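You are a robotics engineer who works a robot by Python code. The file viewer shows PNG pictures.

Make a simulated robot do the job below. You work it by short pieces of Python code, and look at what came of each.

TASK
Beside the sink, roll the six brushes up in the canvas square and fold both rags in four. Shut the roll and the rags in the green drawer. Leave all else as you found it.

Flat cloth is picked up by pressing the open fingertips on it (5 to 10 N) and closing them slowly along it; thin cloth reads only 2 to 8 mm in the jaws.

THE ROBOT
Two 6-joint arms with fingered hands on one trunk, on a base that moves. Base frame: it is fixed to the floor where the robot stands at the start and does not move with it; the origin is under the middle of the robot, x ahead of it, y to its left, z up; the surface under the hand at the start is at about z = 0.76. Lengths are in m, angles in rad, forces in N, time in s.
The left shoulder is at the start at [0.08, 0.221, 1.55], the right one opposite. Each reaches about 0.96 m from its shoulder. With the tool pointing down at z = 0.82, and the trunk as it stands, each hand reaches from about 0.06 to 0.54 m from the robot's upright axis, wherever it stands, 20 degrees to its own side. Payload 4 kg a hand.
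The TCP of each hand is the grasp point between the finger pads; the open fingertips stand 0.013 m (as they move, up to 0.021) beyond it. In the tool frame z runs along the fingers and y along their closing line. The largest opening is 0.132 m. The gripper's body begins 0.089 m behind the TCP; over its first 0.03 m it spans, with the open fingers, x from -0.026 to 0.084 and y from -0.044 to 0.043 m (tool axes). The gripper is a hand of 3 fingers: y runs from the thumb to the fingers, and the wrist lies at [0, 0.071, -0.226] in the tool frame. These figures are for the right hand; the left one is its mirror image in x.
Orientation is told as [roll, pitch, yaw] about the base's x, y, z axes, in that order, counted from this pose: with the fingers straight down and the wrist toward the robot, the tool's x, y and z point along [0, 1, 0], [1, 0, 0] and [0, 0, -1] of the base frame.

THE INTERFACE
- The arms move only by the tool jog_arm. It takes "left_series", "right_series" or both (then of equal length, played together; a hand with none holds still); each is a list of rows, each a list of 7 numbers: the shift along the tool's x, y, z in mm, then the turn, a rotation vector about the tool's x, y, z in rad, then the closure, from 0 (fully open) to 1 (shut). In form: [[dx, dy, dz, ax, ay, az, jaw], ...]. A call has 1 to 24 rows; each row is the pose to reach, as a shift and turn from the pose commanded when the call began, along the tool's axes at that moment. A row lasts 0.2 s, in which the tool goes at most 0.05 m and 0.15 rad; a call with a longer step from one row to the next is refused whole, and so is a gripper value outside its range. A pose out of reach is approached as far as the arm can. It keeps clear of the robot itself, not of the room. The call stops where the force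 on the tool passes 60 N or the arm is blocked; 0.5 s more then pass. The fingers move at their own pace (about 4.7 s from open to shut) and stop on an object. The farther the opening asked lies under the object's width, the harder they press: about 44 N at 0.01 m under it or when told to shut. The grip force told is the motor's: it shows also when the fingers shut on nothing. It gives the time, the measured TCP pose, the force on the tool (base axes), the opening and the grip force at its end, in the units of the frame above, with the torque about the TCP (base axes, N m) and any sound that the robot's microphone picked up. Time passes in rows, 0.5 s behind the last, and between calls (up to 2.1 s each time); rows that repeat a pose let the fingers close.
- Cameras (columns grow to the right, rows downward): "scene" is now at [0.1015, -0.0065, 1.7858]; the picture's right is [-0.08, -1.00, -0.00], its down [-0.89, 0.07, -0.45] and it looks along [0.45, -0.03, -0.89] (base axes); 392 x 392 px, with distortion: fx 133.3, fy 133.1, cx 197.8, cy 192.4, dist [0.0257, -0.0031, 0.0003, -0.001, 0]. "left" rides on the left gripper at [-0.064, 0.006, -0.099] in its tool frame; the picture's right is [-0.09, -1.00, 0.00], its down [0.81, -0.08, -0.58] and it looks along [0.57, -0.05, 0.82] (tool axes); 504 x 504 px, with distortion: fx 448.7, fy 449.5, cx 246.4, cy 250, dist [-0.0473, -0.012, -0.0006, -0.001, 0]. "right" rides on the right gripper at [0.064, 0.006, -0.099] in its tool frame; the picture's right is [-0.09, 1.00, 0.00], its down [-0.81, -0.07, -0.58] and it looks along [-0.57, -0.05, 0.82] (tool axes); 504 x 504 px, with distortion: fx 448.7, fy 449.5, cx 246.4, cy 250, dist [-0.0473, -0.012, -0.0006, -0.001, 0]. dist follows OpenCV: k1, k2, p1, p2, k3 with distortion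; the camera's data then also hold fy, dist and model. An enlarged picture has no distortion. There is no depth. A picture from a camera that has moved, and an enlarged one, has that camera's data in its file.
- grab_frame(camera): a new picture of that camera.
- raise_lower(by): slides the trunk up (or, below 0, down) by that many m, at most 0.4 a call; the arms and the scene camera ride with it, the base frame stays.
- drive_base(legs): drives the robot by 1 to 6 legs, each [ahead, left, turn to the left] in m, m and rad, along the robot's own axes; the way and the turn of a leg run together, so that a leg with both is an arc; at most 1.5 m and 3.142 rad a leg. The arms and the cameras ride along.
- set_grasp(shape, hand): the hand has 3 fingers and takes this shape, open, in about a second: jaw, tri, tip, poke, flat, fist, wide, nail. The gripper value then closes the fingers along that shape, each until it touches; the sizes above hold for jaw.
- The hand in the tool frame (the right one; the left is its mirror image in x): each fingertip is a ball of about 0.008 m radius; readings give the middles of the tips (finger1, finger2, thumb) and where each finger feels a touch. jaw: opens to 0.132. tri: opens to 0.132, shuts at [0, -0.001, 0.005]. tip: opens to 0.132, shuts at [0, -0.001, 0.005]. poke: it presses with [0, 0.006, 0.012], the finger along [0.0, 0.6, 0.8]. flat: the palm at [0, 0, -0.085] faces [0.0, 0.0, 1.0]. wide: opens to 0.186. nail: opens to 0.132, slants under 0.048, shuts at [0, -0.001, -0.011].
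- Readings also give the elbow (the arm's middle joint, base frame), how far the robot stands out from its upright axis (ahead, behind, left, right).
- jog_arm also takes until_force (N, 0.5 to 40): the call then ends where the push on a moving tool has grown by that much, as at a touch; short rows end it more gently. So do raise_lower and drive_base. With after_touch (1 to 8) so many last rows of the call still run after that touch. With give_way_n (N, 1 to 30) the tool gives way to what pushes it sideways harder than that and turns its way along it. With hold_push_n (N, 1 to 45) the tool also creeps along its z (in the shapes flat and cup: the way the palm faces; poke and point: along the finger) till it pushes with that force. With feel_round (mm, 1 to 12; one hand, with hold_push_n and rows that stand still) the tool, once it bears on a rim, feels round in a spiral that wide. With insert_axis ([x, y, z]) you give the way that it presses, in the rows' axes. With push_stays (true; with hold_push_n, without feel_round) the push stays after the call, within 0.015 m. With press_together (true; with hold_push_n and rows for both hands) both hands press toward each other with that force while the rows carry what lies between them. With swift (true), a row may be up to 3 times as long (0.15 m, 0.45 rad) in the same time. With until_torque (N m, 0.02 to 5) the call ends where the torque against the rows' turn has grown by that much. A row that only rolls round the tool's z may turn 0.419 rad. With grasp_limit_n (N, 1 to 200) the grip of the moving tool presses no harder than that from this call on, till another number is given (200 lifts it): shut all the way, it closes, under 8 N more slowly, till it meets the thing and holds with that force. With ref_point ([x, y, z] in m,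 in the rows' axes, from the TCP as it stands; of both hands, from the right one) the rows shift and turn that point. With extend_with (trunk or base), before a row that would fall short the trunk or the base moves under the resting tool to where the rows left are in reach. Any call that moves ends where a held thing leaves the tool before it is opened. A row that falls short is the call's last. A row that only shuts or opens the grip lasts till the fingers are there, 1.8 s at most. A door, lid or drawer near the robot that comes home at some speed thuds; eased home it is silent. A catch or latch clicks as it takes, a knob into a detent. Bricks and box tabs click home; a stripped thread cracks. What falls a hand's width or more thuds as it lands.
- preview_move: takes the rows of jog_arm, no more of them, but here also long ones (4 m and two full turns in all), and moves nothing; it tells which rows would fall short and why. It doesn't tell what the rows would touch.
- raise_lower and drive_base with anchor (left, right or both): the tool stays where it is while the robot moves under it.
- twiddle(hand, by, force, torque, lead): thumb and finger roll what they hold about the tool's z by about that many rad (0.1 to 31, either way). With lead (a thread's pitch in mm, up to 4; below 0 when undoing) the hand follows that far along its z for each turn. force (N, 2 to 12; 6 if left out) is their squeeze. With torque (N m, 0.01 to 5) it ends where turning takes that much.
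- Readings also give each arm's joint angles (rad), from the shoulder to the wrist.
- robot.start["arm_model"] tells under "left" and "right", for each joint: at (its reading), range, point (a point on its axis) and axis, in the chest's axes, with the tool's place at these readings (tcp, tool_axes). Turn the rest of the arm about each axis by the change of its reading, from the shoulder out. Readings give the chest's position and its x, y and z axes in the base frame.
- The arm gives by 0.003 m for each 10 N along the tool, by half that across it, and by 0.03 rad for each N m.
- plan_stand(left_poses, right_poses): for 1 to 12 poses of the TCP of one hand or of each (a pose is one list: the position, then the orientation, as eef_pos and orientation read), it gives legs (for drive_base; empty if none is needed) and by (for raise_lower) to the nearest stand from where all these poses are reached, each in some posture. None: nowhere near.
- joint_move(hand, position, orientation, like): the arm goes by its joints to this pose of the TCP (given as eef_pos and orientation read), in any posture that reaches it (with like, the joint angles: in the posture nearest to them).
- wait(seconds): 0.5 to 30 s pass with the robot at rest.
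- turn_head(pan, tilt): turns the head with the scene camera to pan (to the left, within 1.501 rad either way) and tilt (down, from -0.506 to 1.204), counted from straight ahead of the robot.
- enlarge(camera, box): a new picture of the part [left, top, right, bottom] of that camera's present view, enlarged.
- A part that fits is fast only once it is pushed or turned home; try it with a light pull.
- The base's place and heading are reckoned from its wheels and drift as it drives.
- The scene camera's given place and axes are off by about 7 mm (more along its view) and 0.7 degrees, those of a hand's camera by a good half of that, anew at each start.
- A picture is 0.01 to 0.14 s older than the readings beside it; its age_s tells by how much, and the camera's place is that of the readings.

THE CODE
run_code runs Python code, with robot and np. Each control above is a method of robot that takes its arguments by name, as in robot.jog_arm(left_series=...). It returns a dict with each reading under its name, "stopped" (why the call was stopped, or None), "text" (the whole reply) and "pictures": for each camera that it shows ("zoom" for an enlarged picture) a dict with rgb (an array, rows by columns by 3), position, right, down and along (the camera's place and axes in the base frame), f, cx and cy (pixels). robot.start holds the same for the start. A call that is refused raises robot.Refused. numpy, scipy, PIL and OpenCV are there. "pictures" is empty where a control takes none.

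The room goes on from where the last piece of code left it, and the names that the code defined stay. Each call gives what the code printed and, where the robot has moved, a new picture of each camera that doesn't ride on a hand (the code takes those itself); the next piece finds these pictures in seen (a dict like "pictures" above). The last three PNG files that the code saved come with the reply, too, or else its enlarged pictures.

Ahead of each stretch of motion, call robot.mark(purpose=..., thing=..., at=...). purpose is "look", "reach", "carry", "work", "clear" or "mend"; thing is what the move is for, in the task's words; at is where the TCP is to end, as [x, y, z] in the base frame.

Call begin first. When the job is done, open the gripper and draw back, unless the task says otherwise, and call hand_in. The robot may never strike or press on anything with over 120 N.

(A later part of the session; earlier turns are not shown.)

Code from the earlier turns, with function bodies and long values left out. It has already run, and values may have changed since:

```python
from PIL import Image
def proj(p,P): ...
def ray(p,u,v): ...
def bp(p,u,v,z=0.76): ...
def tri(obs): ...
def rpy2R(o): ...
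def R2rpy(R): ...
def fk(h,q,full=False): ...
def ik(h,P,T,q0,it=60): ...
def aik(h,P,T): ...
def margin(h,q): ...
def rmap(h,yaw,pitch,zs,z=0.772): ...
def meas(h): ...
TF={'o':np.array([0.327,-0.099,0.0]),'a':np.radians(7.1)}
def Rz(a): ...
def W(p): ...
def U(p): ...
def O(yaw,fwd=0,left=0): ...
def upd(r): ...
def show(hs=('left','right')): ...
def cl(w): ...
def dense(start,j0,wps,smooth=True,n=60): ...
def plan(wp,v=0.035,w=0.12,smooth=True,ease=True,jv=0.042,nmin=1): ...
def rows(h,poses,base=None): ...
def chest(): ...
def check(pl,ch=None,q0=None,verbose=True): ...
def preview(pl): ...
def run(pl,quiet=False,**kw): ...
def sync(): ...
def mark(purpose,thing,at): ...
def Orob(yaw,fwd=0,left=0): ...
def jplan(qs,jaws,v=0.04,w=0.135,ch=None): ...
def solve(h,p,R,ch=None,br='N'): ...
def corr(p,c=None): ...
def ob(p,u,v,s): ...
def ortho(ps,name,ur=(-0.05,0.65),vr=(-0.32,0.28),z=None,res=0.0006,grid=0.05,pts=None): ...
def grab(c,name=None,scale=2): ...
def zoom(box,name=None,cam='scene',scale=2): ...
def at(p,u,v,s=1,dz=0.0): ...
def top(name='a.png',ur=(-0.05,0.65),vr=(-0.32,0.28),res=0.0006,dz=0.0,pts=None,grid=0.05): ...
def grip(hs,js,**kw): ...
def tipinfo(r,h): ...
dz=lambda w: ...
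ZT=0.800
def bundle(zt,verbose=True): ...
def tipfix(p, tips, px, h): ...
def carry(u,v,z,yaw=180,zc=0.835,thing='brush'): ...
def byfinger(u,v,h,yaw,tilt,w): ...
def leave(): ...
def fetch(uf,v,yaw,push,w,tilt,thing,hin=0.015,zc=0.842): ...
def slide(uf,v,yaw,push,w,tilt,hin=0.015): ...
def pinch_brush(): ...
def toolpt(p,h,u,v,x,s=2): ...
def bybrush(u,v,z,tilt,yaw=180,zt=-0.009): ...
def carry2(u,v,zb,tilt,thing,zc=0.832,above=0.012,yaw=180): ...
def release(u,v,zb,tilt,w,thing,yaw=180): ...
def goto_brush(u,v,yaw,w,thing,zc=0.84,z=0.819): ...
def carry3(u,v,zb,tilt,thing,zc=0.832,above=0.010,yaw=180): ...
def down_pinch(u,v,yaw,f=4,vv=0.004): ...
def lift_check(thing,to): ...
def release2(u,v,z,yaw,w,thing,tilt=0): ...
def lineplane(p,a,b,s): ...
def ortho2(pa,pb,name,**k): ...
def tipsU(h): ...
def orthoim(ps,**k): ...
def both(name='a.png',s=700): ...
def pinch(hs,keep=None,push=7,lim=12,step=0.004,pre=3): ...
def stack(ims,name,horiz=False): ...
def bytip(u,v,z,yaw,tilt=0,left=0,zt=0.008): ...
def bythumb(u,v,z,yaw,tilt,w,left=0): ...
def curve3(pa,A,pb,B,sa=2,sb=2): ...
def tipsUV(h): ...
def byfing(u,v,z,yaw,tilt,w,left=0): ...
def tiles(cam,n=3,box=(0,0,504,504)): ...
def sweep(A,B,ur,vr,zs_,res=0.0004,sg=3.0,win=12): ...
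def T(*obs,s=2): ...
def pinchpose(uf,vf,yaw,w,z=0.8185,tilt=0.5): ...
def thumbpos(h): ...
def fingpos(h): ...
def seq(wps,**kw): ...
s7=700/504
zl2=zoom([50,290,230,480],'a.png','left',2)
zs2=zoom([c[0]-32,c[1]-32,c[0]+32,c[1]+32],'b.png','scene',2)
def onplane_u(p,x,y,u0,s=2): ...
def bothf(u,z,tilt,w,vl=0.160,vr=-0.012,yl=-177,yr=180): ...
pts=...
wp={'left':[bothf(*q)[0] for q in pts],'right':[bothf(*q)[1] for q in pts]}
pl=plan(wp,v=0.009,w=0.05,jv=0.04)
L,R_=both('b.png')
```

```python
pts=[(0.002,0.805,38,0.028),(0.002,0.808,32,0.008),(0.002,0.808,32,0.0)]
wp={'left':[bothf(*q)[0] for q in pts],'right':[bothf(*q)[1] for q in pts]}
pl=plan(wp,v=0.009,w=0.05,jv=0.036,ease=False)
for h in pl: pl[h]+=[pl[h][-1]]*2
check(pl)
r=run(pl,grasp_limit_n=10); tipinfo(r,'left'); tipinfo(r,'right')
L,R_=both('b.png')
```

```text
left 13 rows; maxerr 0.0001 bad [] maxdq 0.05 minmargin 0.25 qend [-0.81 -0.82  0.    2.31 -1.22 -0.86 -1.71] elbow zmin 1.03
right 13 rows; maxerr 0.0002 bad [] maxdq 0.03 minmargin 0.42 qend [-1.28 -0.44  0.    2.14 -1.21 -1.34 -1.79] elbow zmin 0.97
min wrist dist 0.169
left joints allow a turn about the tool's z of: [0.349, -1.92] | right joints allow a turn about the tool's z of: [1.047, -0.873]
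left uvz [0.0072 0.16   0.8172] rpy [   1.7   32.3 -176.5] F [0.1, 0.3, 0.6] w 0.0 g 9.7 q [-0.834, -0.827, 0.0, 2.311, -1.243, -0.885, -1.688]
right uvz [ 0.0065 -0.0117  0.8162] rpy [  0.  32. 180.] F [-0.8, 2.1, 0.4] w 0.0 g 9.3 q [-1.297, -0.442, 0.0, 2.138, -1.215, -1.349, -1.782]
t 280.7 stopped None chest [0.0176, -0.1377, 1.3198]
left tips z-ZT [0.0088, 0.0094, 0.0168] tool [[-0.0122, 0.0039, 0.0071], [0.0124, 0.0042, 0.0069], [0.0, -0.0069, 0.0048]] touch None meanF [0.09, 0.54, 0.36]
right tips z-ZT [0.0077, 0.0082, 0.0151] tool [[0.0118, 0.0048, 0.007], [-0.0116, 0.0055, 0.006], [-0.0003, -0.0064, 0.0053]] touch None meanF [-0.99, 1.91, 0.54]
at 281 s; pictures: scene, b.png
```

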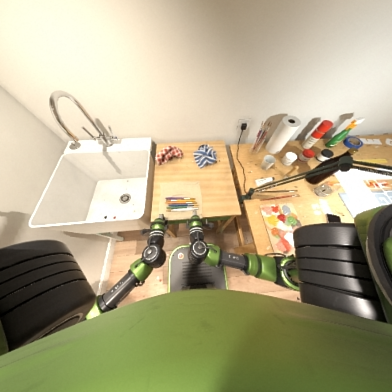

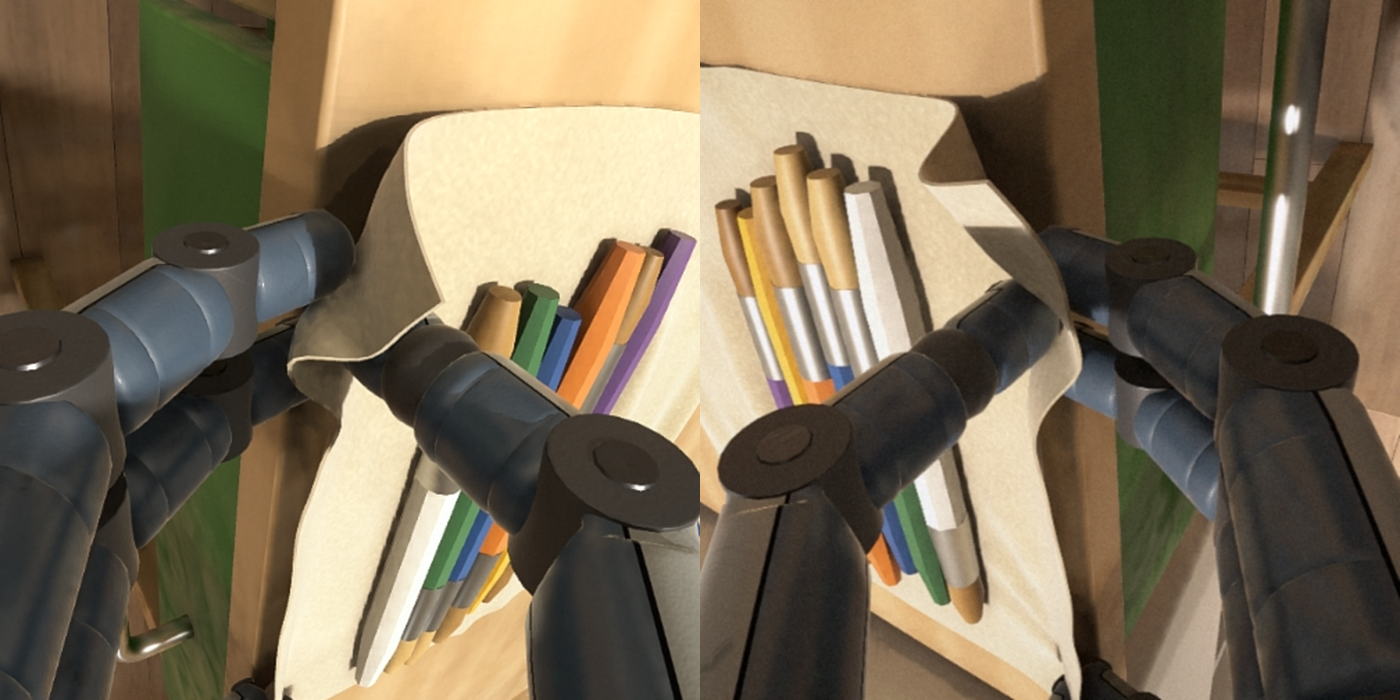

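```python
def botht(u,z,tilt,vl=0.160,vr=-0.012,yl=-177,yr=180,dzl=0,dul=0): return bytip(u+dul,vl,z+dzl,yl,tilt,0,0.006)+(1.0,),bytip(u,vr,z,yr,tilt,0,0.006)+(1.0,)
pts=[(0.016,0.830,28),(0.036,0.855,20),(0.056,0.870,14),(0.072,0.886,10)]
wp={'left':[botht(*q,dzl=-0.003)[0] for q in pts],'right':[botht(*q)[1] for q in pts]}
pl=plan(wp,v=0.009,w=0.05); check(pl)
mark('work','canvas square',pl['right'][-1][0])
r=run(pl)
L,R_=both('b.png')
zs=top('a.png',ur=(-0.03,0.30),vr=(-0.10,0.24),res=0.0004)
```

```text
left 13 rows; maxerr 0.0002 bad [] maxdq 0.14 minmargin 0.08 qend [-0.31 -0.39  0.    2.49 -0.29 -1.27 -2.8 ] elbow zmin 0.96
right 13 rows; maxerr 0.0001 bad [] maxdq 0.07 minmargin 0.26 qend [-0.81 -0.15  0.    2.31 -0.59 -1.49 -2.49] elbow zmin 0.94
min wrist dist 0.168
left joints allow a turn about the tool's z of: [0.0, -1.222] | right joints allow a turn about the tool's z of: [0.873, -0.349]
left uvz [0.0712 0.1597 0.8889] rpy [   0.5   10.  -177. ] F [-0.7, -0.5, -0.1] w 0.0 g 9.8 q [-0.318, -0.401, 0.0, 2.499, -0.291, -1.272, -2.801]
right uvz [ 0.0708 -0.0119  0.8922] rpy [-1.000e-01  1.010e+01 -1.799e+02] F [-1.3, 1.5, -0.6] w 0.0 g 9.7 q [-0.827, -0.154, 0.0, 2.316, -0.597, -1.492, -2.484]
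t 285.1 stopped None chest [0.0183, -0.1378, 1.3198]
at 285 s; pictures: scene, b.png, a.png
```

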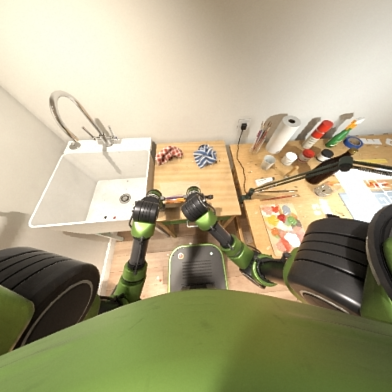

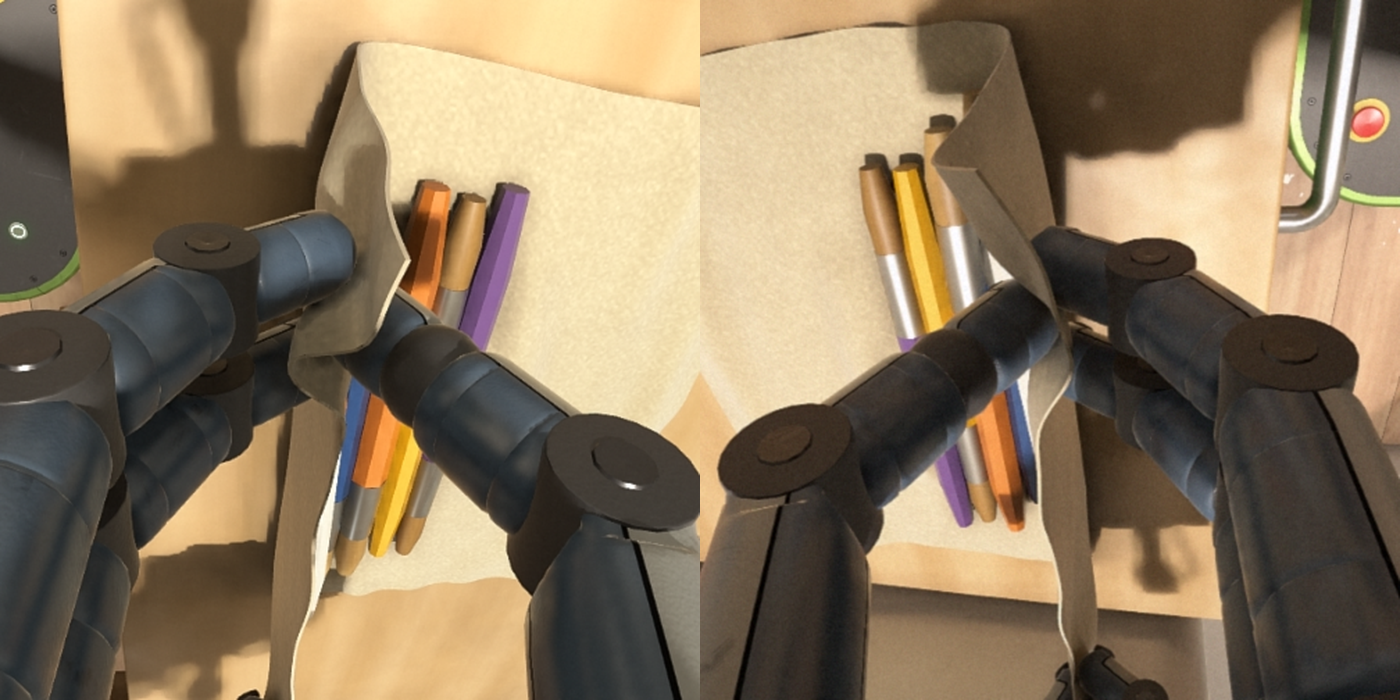

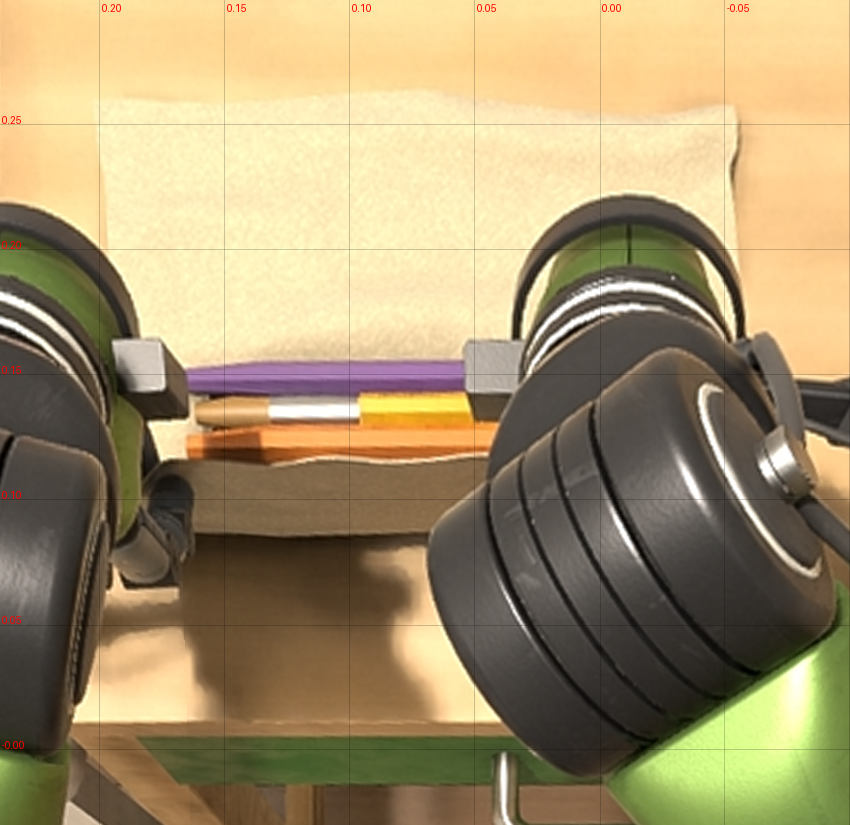

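```python
zl2=zoom([170,270,350,450],'a.png','left',2)
zr2=zoom([100,50,290,240],'b.png','right',2)
zr3=zoom([150,260,300,410],'c.png','right',2)
```

```text
at 285 s; pictures: a.png, b.png, c.png
```

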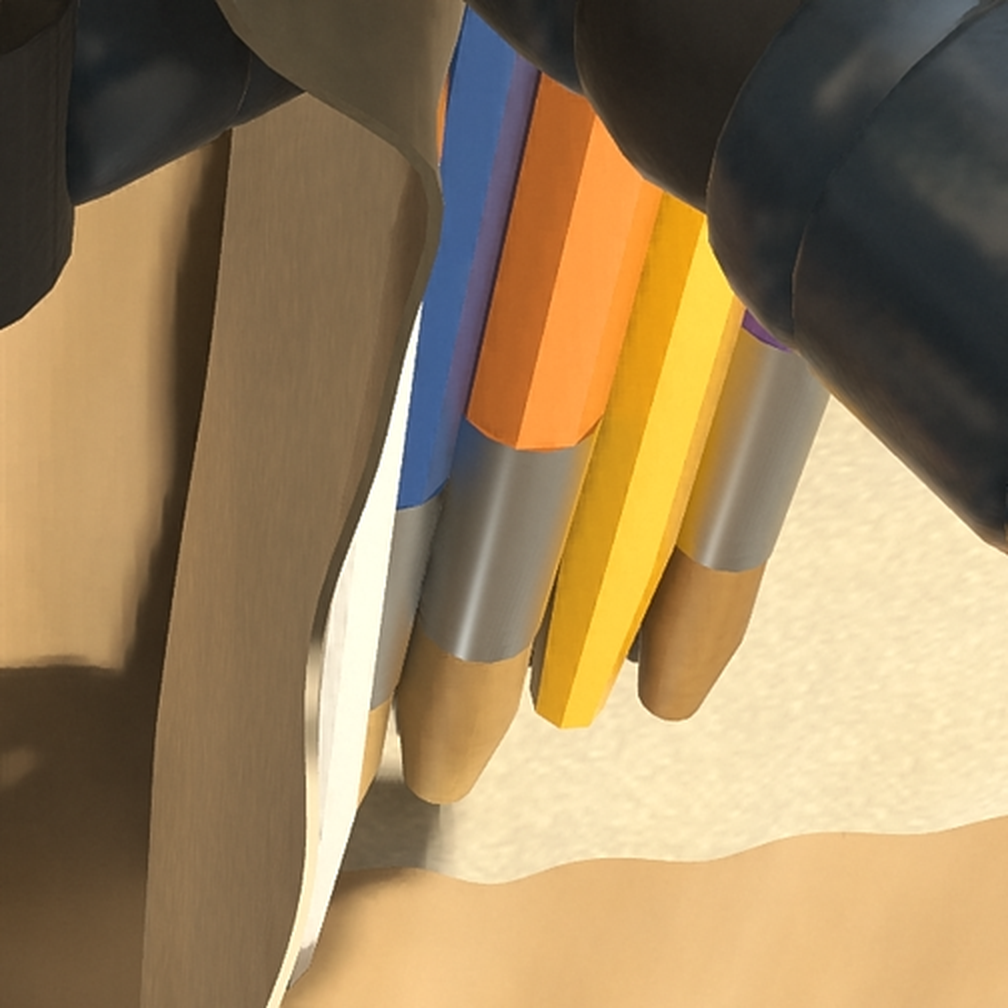

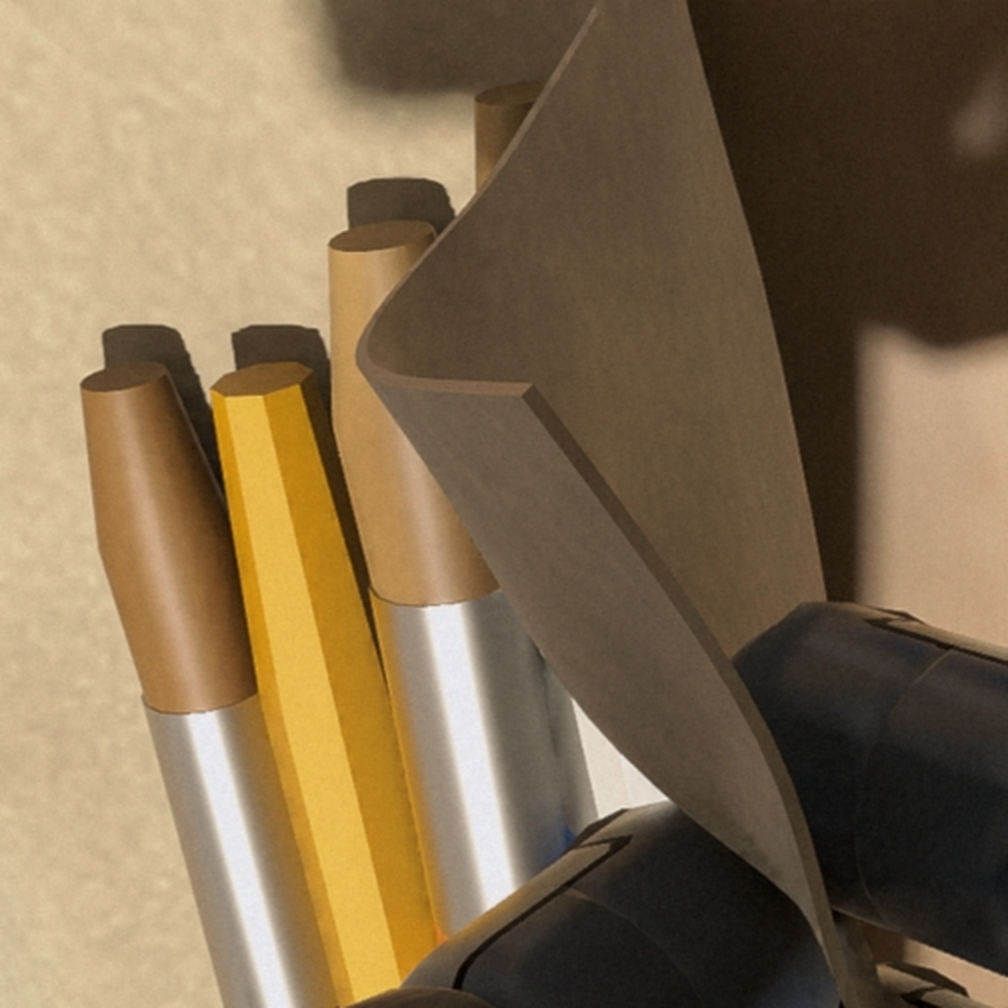

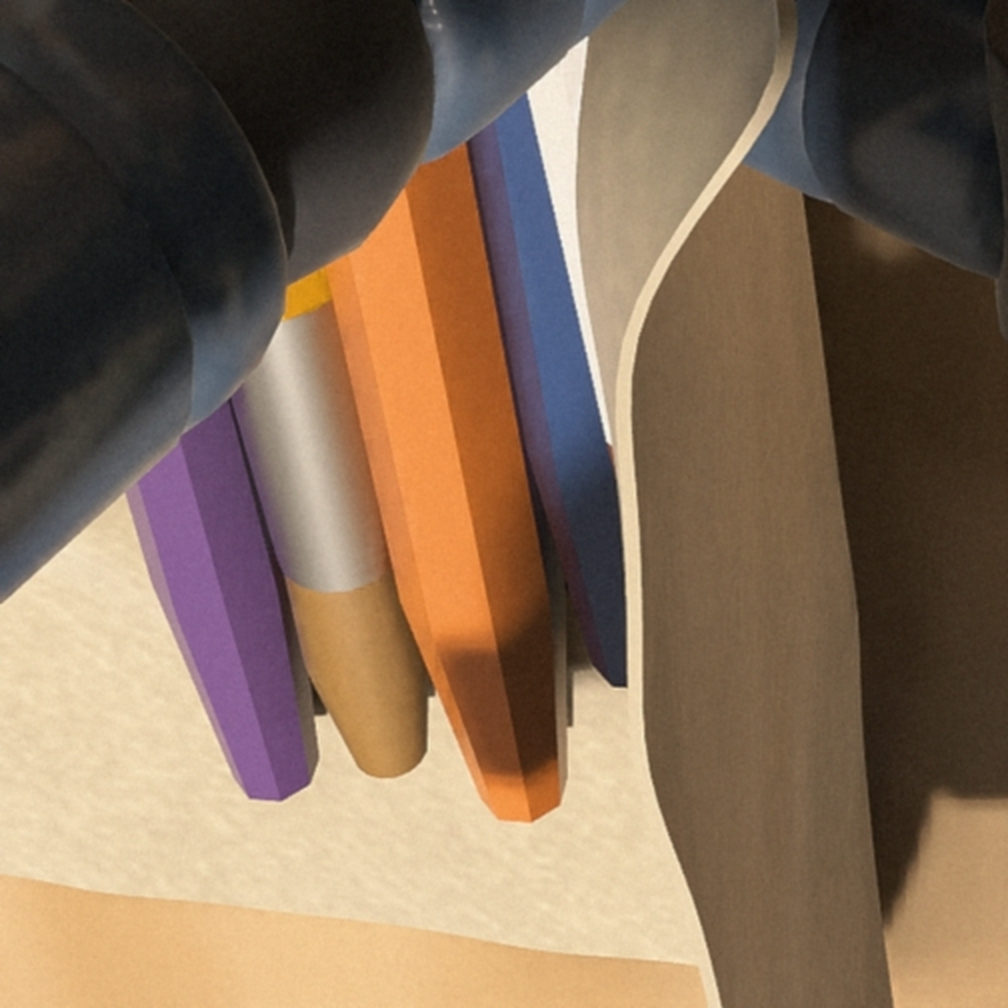

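```python
pts=[(0.080,0.894,8),(0.092,0.901,5)]
wp={'left':[botht(*q,dzl=-0.003)[0] for q in pts],'right':[botht(*q)[1] for q in pts]}
pl=plan(wp,v=0.006,w=0.05); check(pl)
r=run(pl)
L,R_=both('b.png')
zs=top('a.png',ur=(-0.03,0.30),vr=(-0.10,0.24),res=0.0004)
zl2=zoom([170,250,370,450],'c.png','left',2)
```

```text
left 6 rows; maxerr 0.0001 bad [] maxdq 0.04 minmargin 0.07 qend [-0.26 -0.24  0.    2.46 -0.22 -1.46 -2.88] elbow zmin 0.95
right 6 rows; maxerr 0.0002 bad [] maxdq 0.02 minmargin 0.26 qend [-0.73 -0.04  0.    2.27 -0.48 -1.59 -2.59] elbow zmin 0.94
min wrist dist 0.168
left joints allow a turn about the tool's z of: [0.0, -1.047] | right joints allow a turn about the tool's z of: [0.698, -0.349]
left uvz [0.0921 0.16   0.9043] rpy [   0.2    5.1 -177. ] F [-0.6, -0.6, 0.1] w 0.0 g 9.7 q [-0.265, -0.25, 0.0, 2.468, -0.227, -1.459, -2.883]
right uvz [ 0.0919 -0.0114  0.9075] rpy [   0.     4.9 -179.8] F [-0.6, 1.0, -0.4] w 0.0 g 9.8 q [-0.737, -0.04, 0.0, 2.283, -0.49, -1.597, -2.594]
t 286.7 stopped None chest [0.019, -0.1377, 1.3198]
at 287 s; pictures: scene, b.png, a.png, c.png
```

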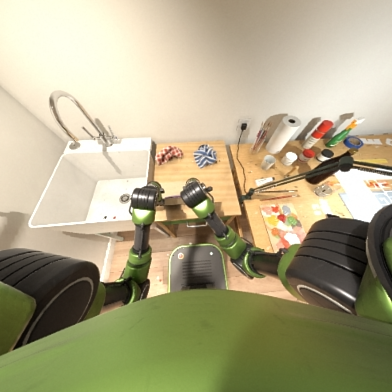

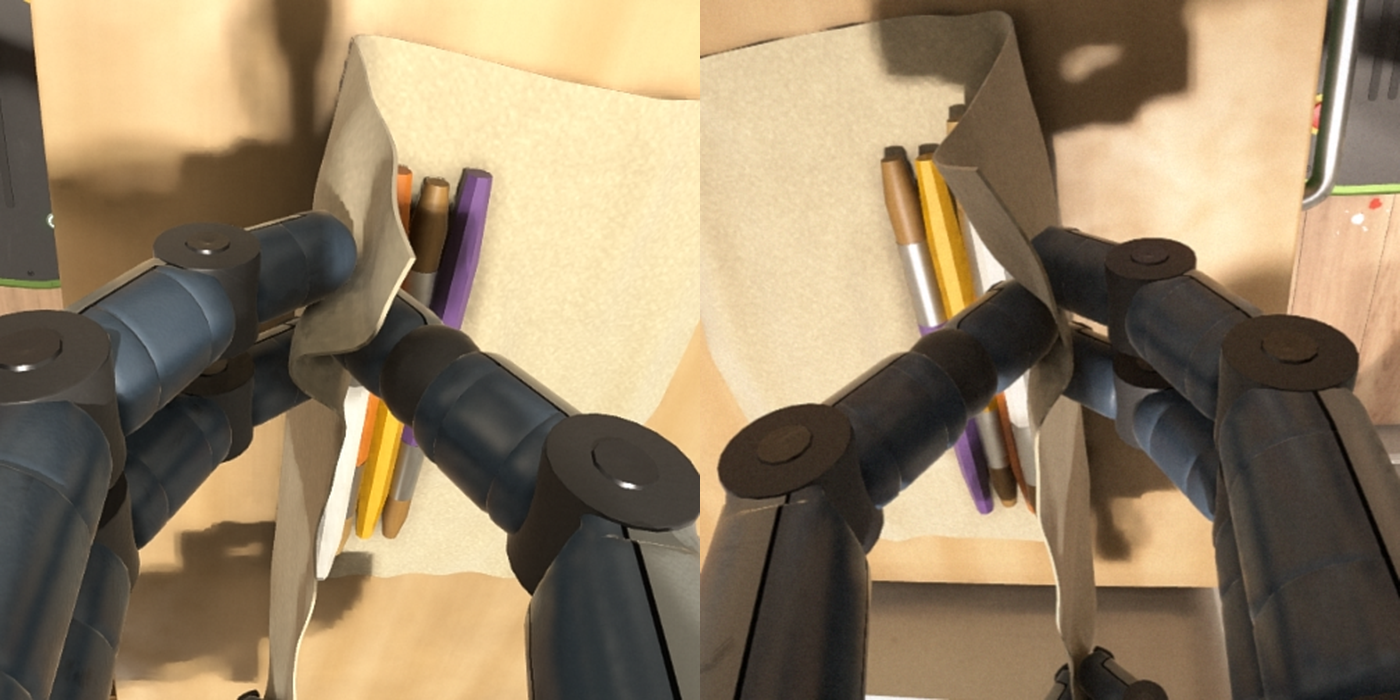

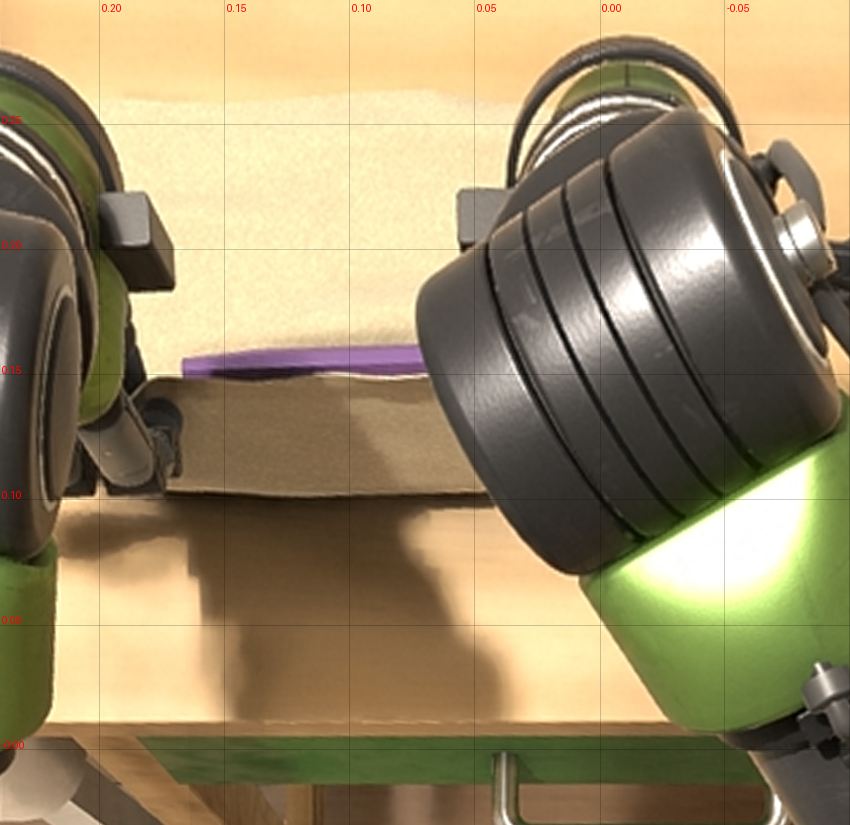

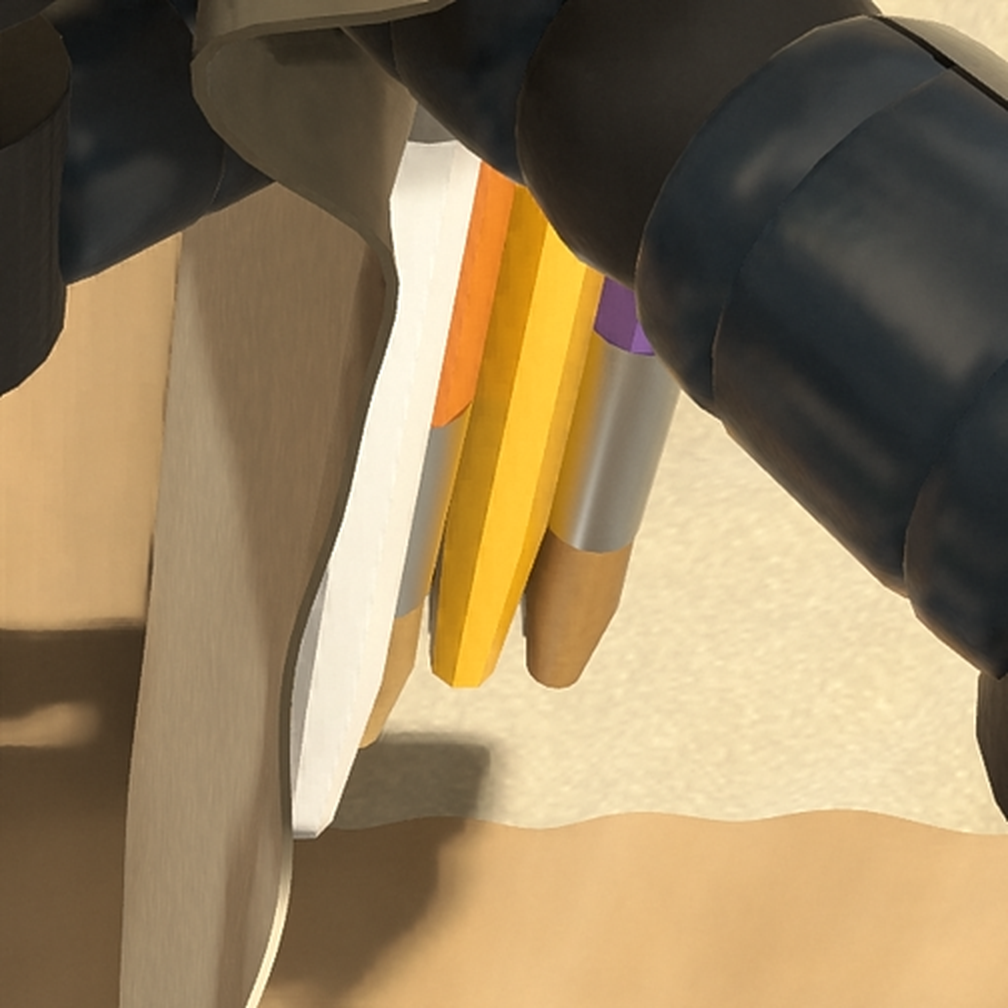

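```python
pts=[(0.122,0.897,-3),(0.151,0.881,-12),(0.168,0.858,-21),(0.168,0.838,-27),(0.164,0.827,-29)]
wp={'left':[botht(*q,yl=-176,dul=-0.002,dzl=-0.001)[0] for q in pts],'right':[botht(*q)[1] for q in pts]}
pl=plan(wp,v=0.011,w=0.055); res=check(pl); preview(pl)
print([np.round(o[0],2).tolist() for o in res['left'][::3]])
```

```text
left 13 rows; maxerr 0.0000 bad [] maxdq 0.07 minmargin 0.04 qend [-0.14  0.23  0.    1.75 -0.07 -1.79 -2.96] elbow zmin 0.94
right 13 rows; maxerr 0.0001 bad [] maxdq 0.07 minmargin 0.25 qend [-0.44  0.34  0.    1.58 -0.08 -1.75 -2.73] elbow zmin 0.94
min wrist dist 0.167
every row is in reach
left fingertips at the last pose, as now bent (base frame): [[0.464, 0.091, 0.829], [0.467, 0.067, 0.828], [0.475, 0.081, 0.824]]
right fingertips at the last pose, as now bent (base frame): [[0.489, -0.103, 0.829], [0.486, -0.079, 0.829], [0.497, -0.09, 0.825]]
[[-0.26, -0.21, 0.0, 2.44, -0.21, -1.49, -2.89], [-0.21, -0.03, 0.0, 2.29, -0.17, -1.66, -2.93], [-0.17, 0.1, 0.0, 2.09, -0.13, -1.74, -2.95], [-0.15, 0.2, 0.0, 1.88, -0.09, -1.79, -2.96], [-0.14, 0.23, 0.0, 1.75, -0.07, -1.79, -2.96]]
at 287 s; pictures: scene
```

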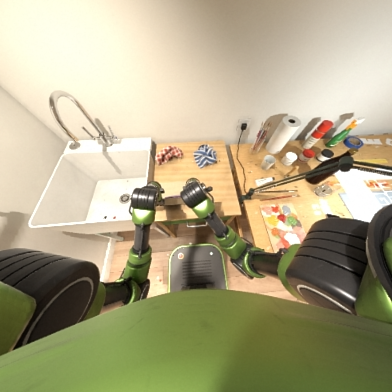

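```python
mark('work','canvas square',pl['right'][-1][0])
r=run(pl)
L,R_=both('b.png')
zs=top('a.png',ur=(-0.03,0.30),vr=(-0.10,0.24),res=0.0004)
```

```text
left joints allow a turn about the tool's z of: [0.0, -0.698] | right joints allow a turn about the tool's z of: [0.698, -0.349]
left uvz [0.1657 0.1595 0.8316] rpy [  -2.3  -29.  -175.6] F [-2.1, -1.1, 0.3] w 0.0 g 9.8 q [-0.143, 0.22, 0.0, 1.765, -0.077, -1.799, -2.964]
right uvz [ 0.1669 -0.0112  0.8326] rpy [  -0.3  -29.1 -179.7] F [0.2, -0.4, -0.9] w 0.0 g 9.8 q [-0.443, 0.335, 0.0, 1.602, -0.077, -1.759, -2.726]
t 289.7 stopped None chest [0.0206, -0.1374, 1.3198]
at 290 s; pictures: scene, b.png, a.png
```

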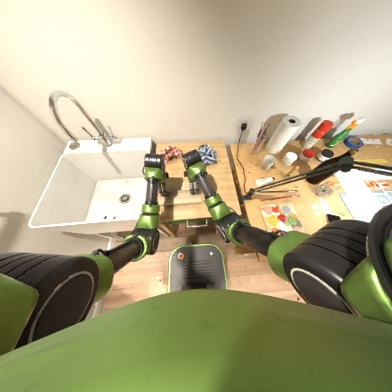

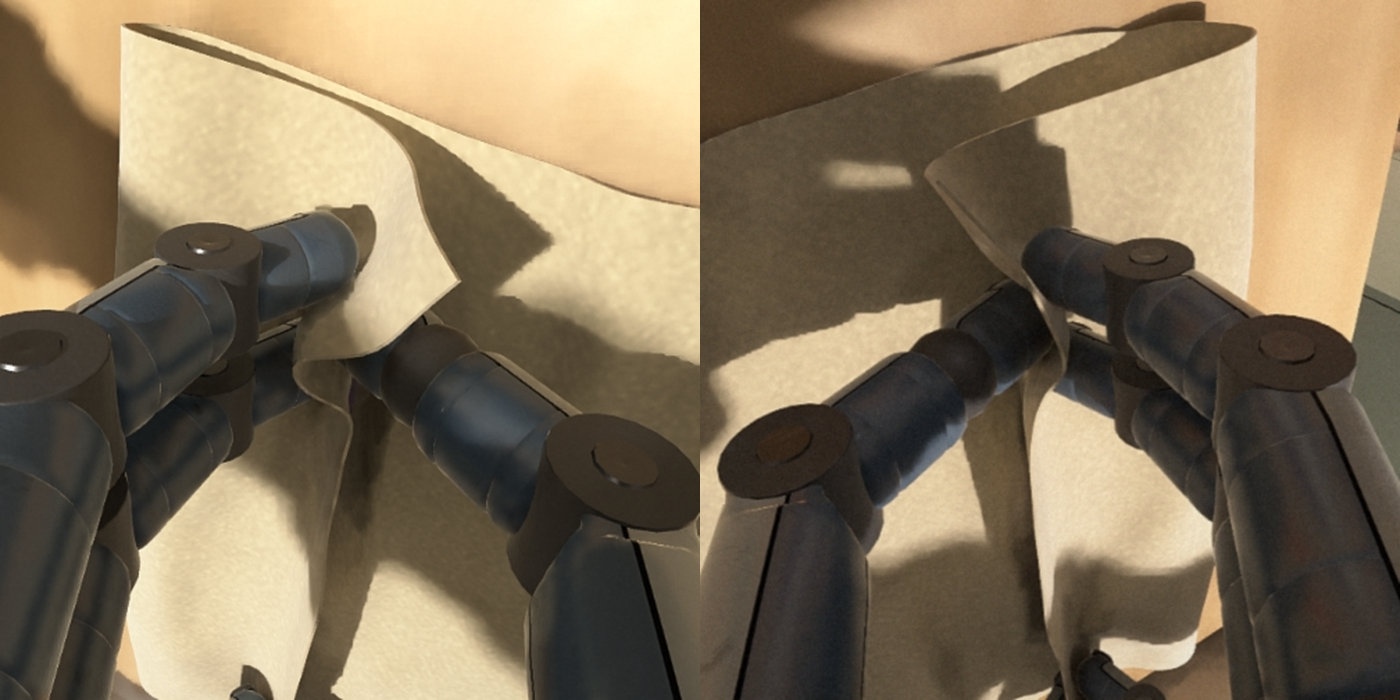

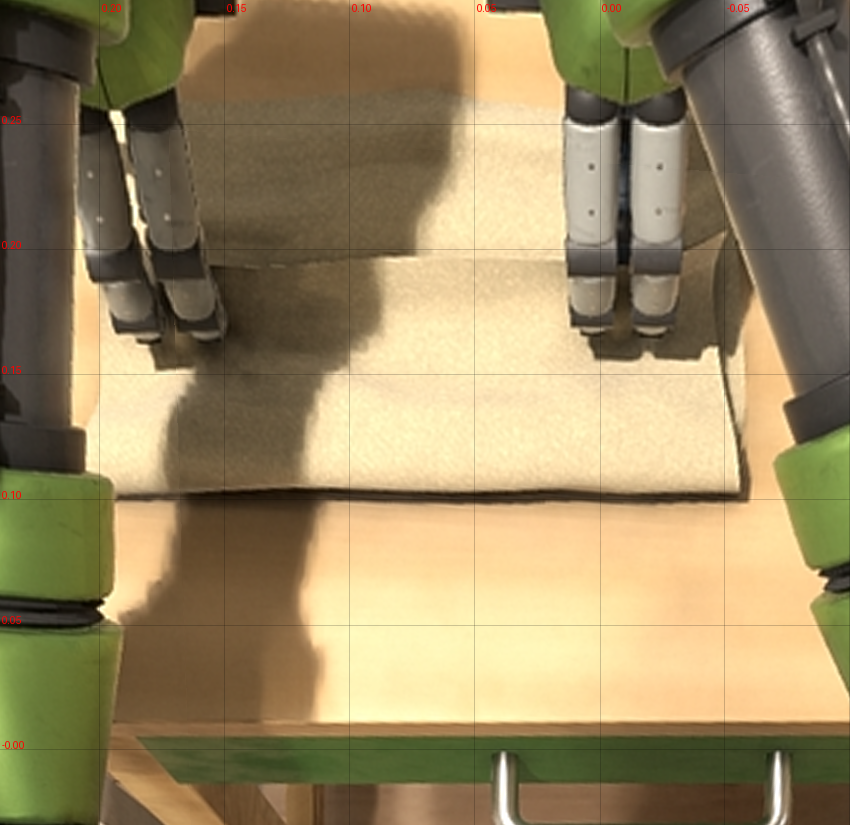

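```python
zl2=zoom([190,260,350,504],None,'left',2); zr2=zoom([160,260,320,504],None,'right',2)
def enh(p,name,g=0.55,s=2):
    a=(p['rgb']/255.)**g; Image.fromarray((a*255).astype(np.uint8)).resize((a.shape[1]*s,a.shape[0]*s),Image.LANCZOS).save(name)
enh(zl2,'a.png'); enh(zr2,'b.png')
```

```text
at 290 s; pictures: a.png, b.png
```

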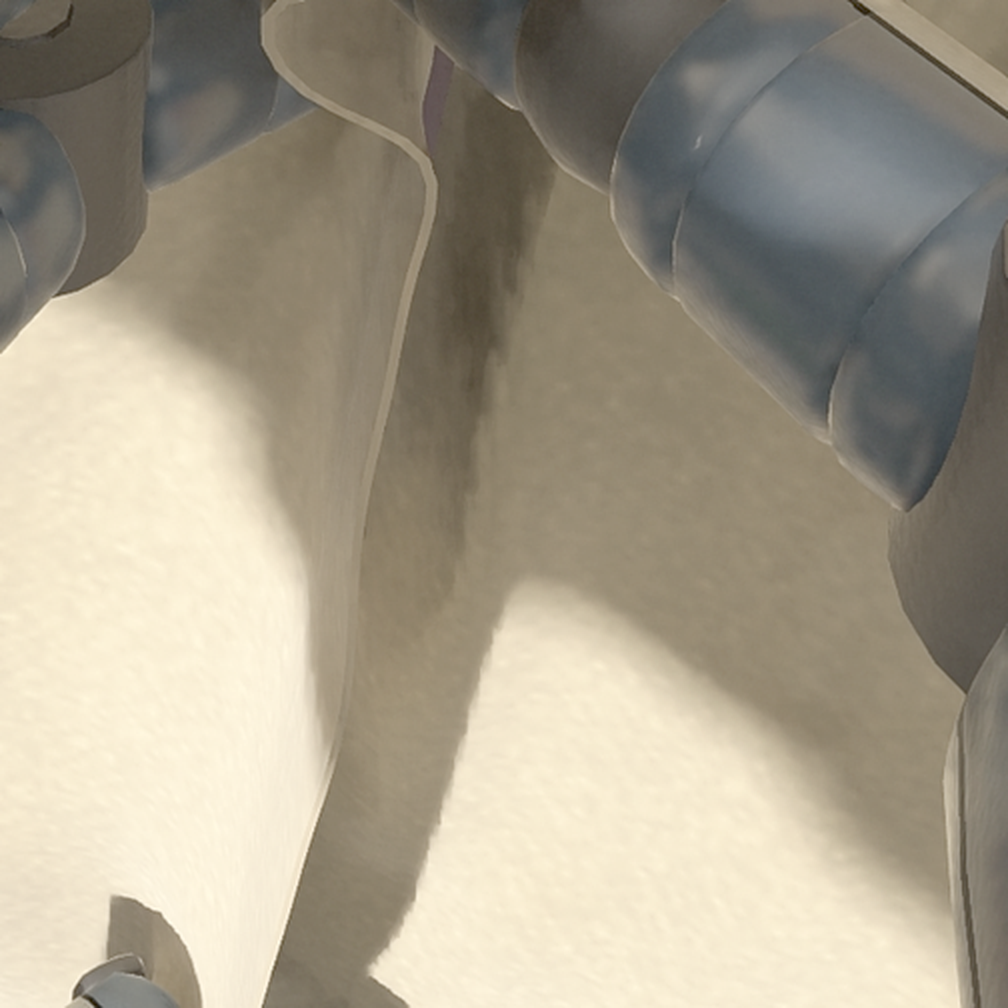

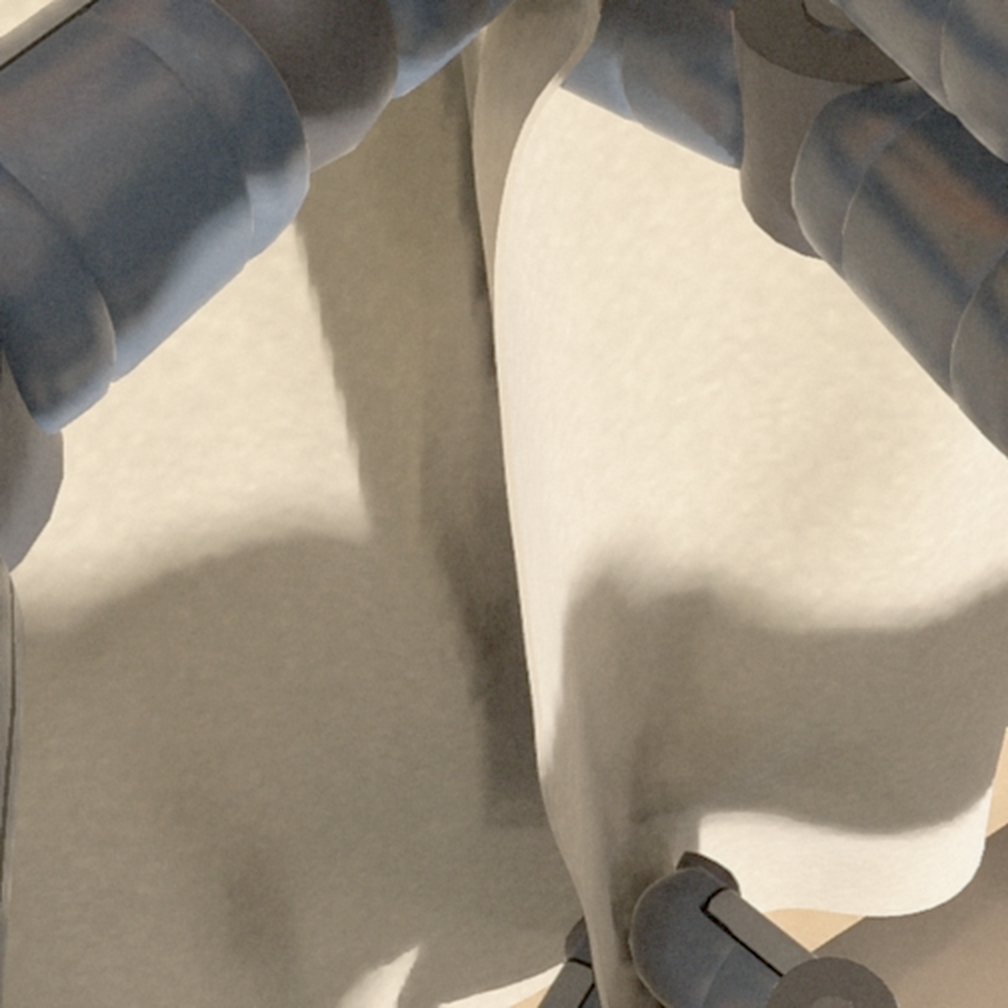

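```python
print('purple far side',np.round(at(zl2,452,68,2,0.008),4),np.round(at(zl2,432,150,2,0.008),4))
print('edge'); curve3(zl2,[(430,220),(400,350),(372,480),(358,600),(340,740),(305,860),(270,1000)],zr2,[(540,105),(505,185),(496,300),(503,450),(520,620),(540,780),(575,890),(600,1000)])
print([np.round(at(L,x,y,s7,z-ZT),3).tolist() for x,y,z in [(122,25,0.812),(118,200,0.812)]],[np.round(at(R_,x,y,s7,z-ZT),3).tolist() for x,y,z in [(556,35,0.812),(550,280,0.812),(517,570,0.812)]])
```

```text
purple far side [0.1659 0.1307 0.808 ] [0.1658 0.1216 0.808 ]
edge
(430, 220) [([0.1642, 0.1063, 0.7995], [516.0, 578.0], np.float64(0.1)), ([0.1724, 0.129, 0.8237], [571.0, 878.0], np.float64(0.2))]
(400, 350) [([0.1662, 0.0948, 0.8051], [514.0, 560.0], np.float64(0.2)), ([0.1742, 0.1203, 0.8287], [573.0, 884.0], np.float64(0.2))]
(372, 480) [([0.169, 0.0853, 0.8125], [515.0, 566.0], np.float64(0.1)), ([0.176, 0.1109, 0.8331], [573.0, 882.0], np.float64(0.2))]
(358, 600) [([0.1754, 0.089, 0.8273], [533.0, 721.0], np.float64(0.1)), ([0.1771, 0.0963, 0.8326], [549.0, 809.0], np.float64(0.1))]
(340, 740) []
(305, 860) [([0.1809, 0.0744, 0.8414], [540.0, 780.0], np.float64(0.9))]
(270, 1000) [([0.1826, 0.0616, 0.8465], [537.0, 755.0], np.float64(0.2)), ([0.1826, 0.0619, 0.8466], [537.0, 758.0], np.float64(0.2)), ([0.1826, 0.0621, 0.8467], [538.0, 760.0], np.float64(0.2))]
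[[0.096, 0.196, 0.812], [0.093, 0.155, 0.812]] [[0.094, -0.054, 0.812], [0.088, 0.014, 0.812], [0.087, 0.159, 0.812]]
at 290 s; pictures: none, as the robot has not moved
```

```python
tl,tr=thumbpos('left'),thumbpos('right'); print(tl,tr)
wp={'left':[bythumb(0.176,0.160,0.8215,-176,-28,0.010),bythumb(0.196,0.160,0.8200,-176,-24,0.028),bythumb(0.225,0.160,0.826,-176,-14,0.036),bythumb(0.238,0.158,0.845,-176,-6,0.036)],
    'right':[bythumb(0.177,-0.012,0.8225,180,-28,0.010),bythumb(0.197,-0.012,0.8205,180,-24,0.028),bythumb(0.226,-0.015,0.826,180,-14,0.032),bythumb(0.245,-0.025,0.845,180,-4,0.028)]}
pl=plan(wp,v=0.013,w=0.06,jv=0.036); check(pl)
mark('clear','canvas square',pl['right'][-1][0])
r=run(pl)
L,R_=both('b.png')
zs=top('a.png',ur=(-0.03,0.30),vr=(-0.10,0.24),res=0.0004)
```

```text
[0.17064752 0.16061386 0.82349331] [ 0.17266627 -0.012       0.82448291]
left 13 rows; maxerr 0.0002 bad [] maxdq 0.05 minmargin 0.04 qend [-0.17  0.13  0.    1.95 -0.14 -1.49 -2.93] elbow zmin 0.95
right 13 rows; maxerr 0.0002 bad [] maxdq 0.05 minmargin 0.25 qend [-0.46  0.23  0.    1.8  -0.26 -1.45 -2.73] elbow zmin 0.96
min wrist dist 0.165
left joints allow a turn about the tool's z of: [0.0, -1.222] | right joints allow a turn about the tool's z of: [1.222, -0.175]
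left uvz [0.2125 0.1563 0.852 ] rpy [  -0.5   -6.  -176.1] F [-0.7, 0.2, 0.0] w 0.0355 g 0.1 q [-0.168, 0.12, 0.0, 1.957, -0.141, -1.497, -2.937]
right uvz [ 0.2229 -0.0247  0.8507] rpy [ 1.000e-01 -4.000e+00 -1.798e+02] F [-0.2, 0.4, -0.8] w 0.0275 g 0.0 q [-0.463, 0.229, 0.0, 1.805, -0.265, -1.457, -2.735]
t 293.0 stopped None chest [0.0203, -0.1375, 1.3198]
at 293 s; pictures: scene, b.png, a.png
```

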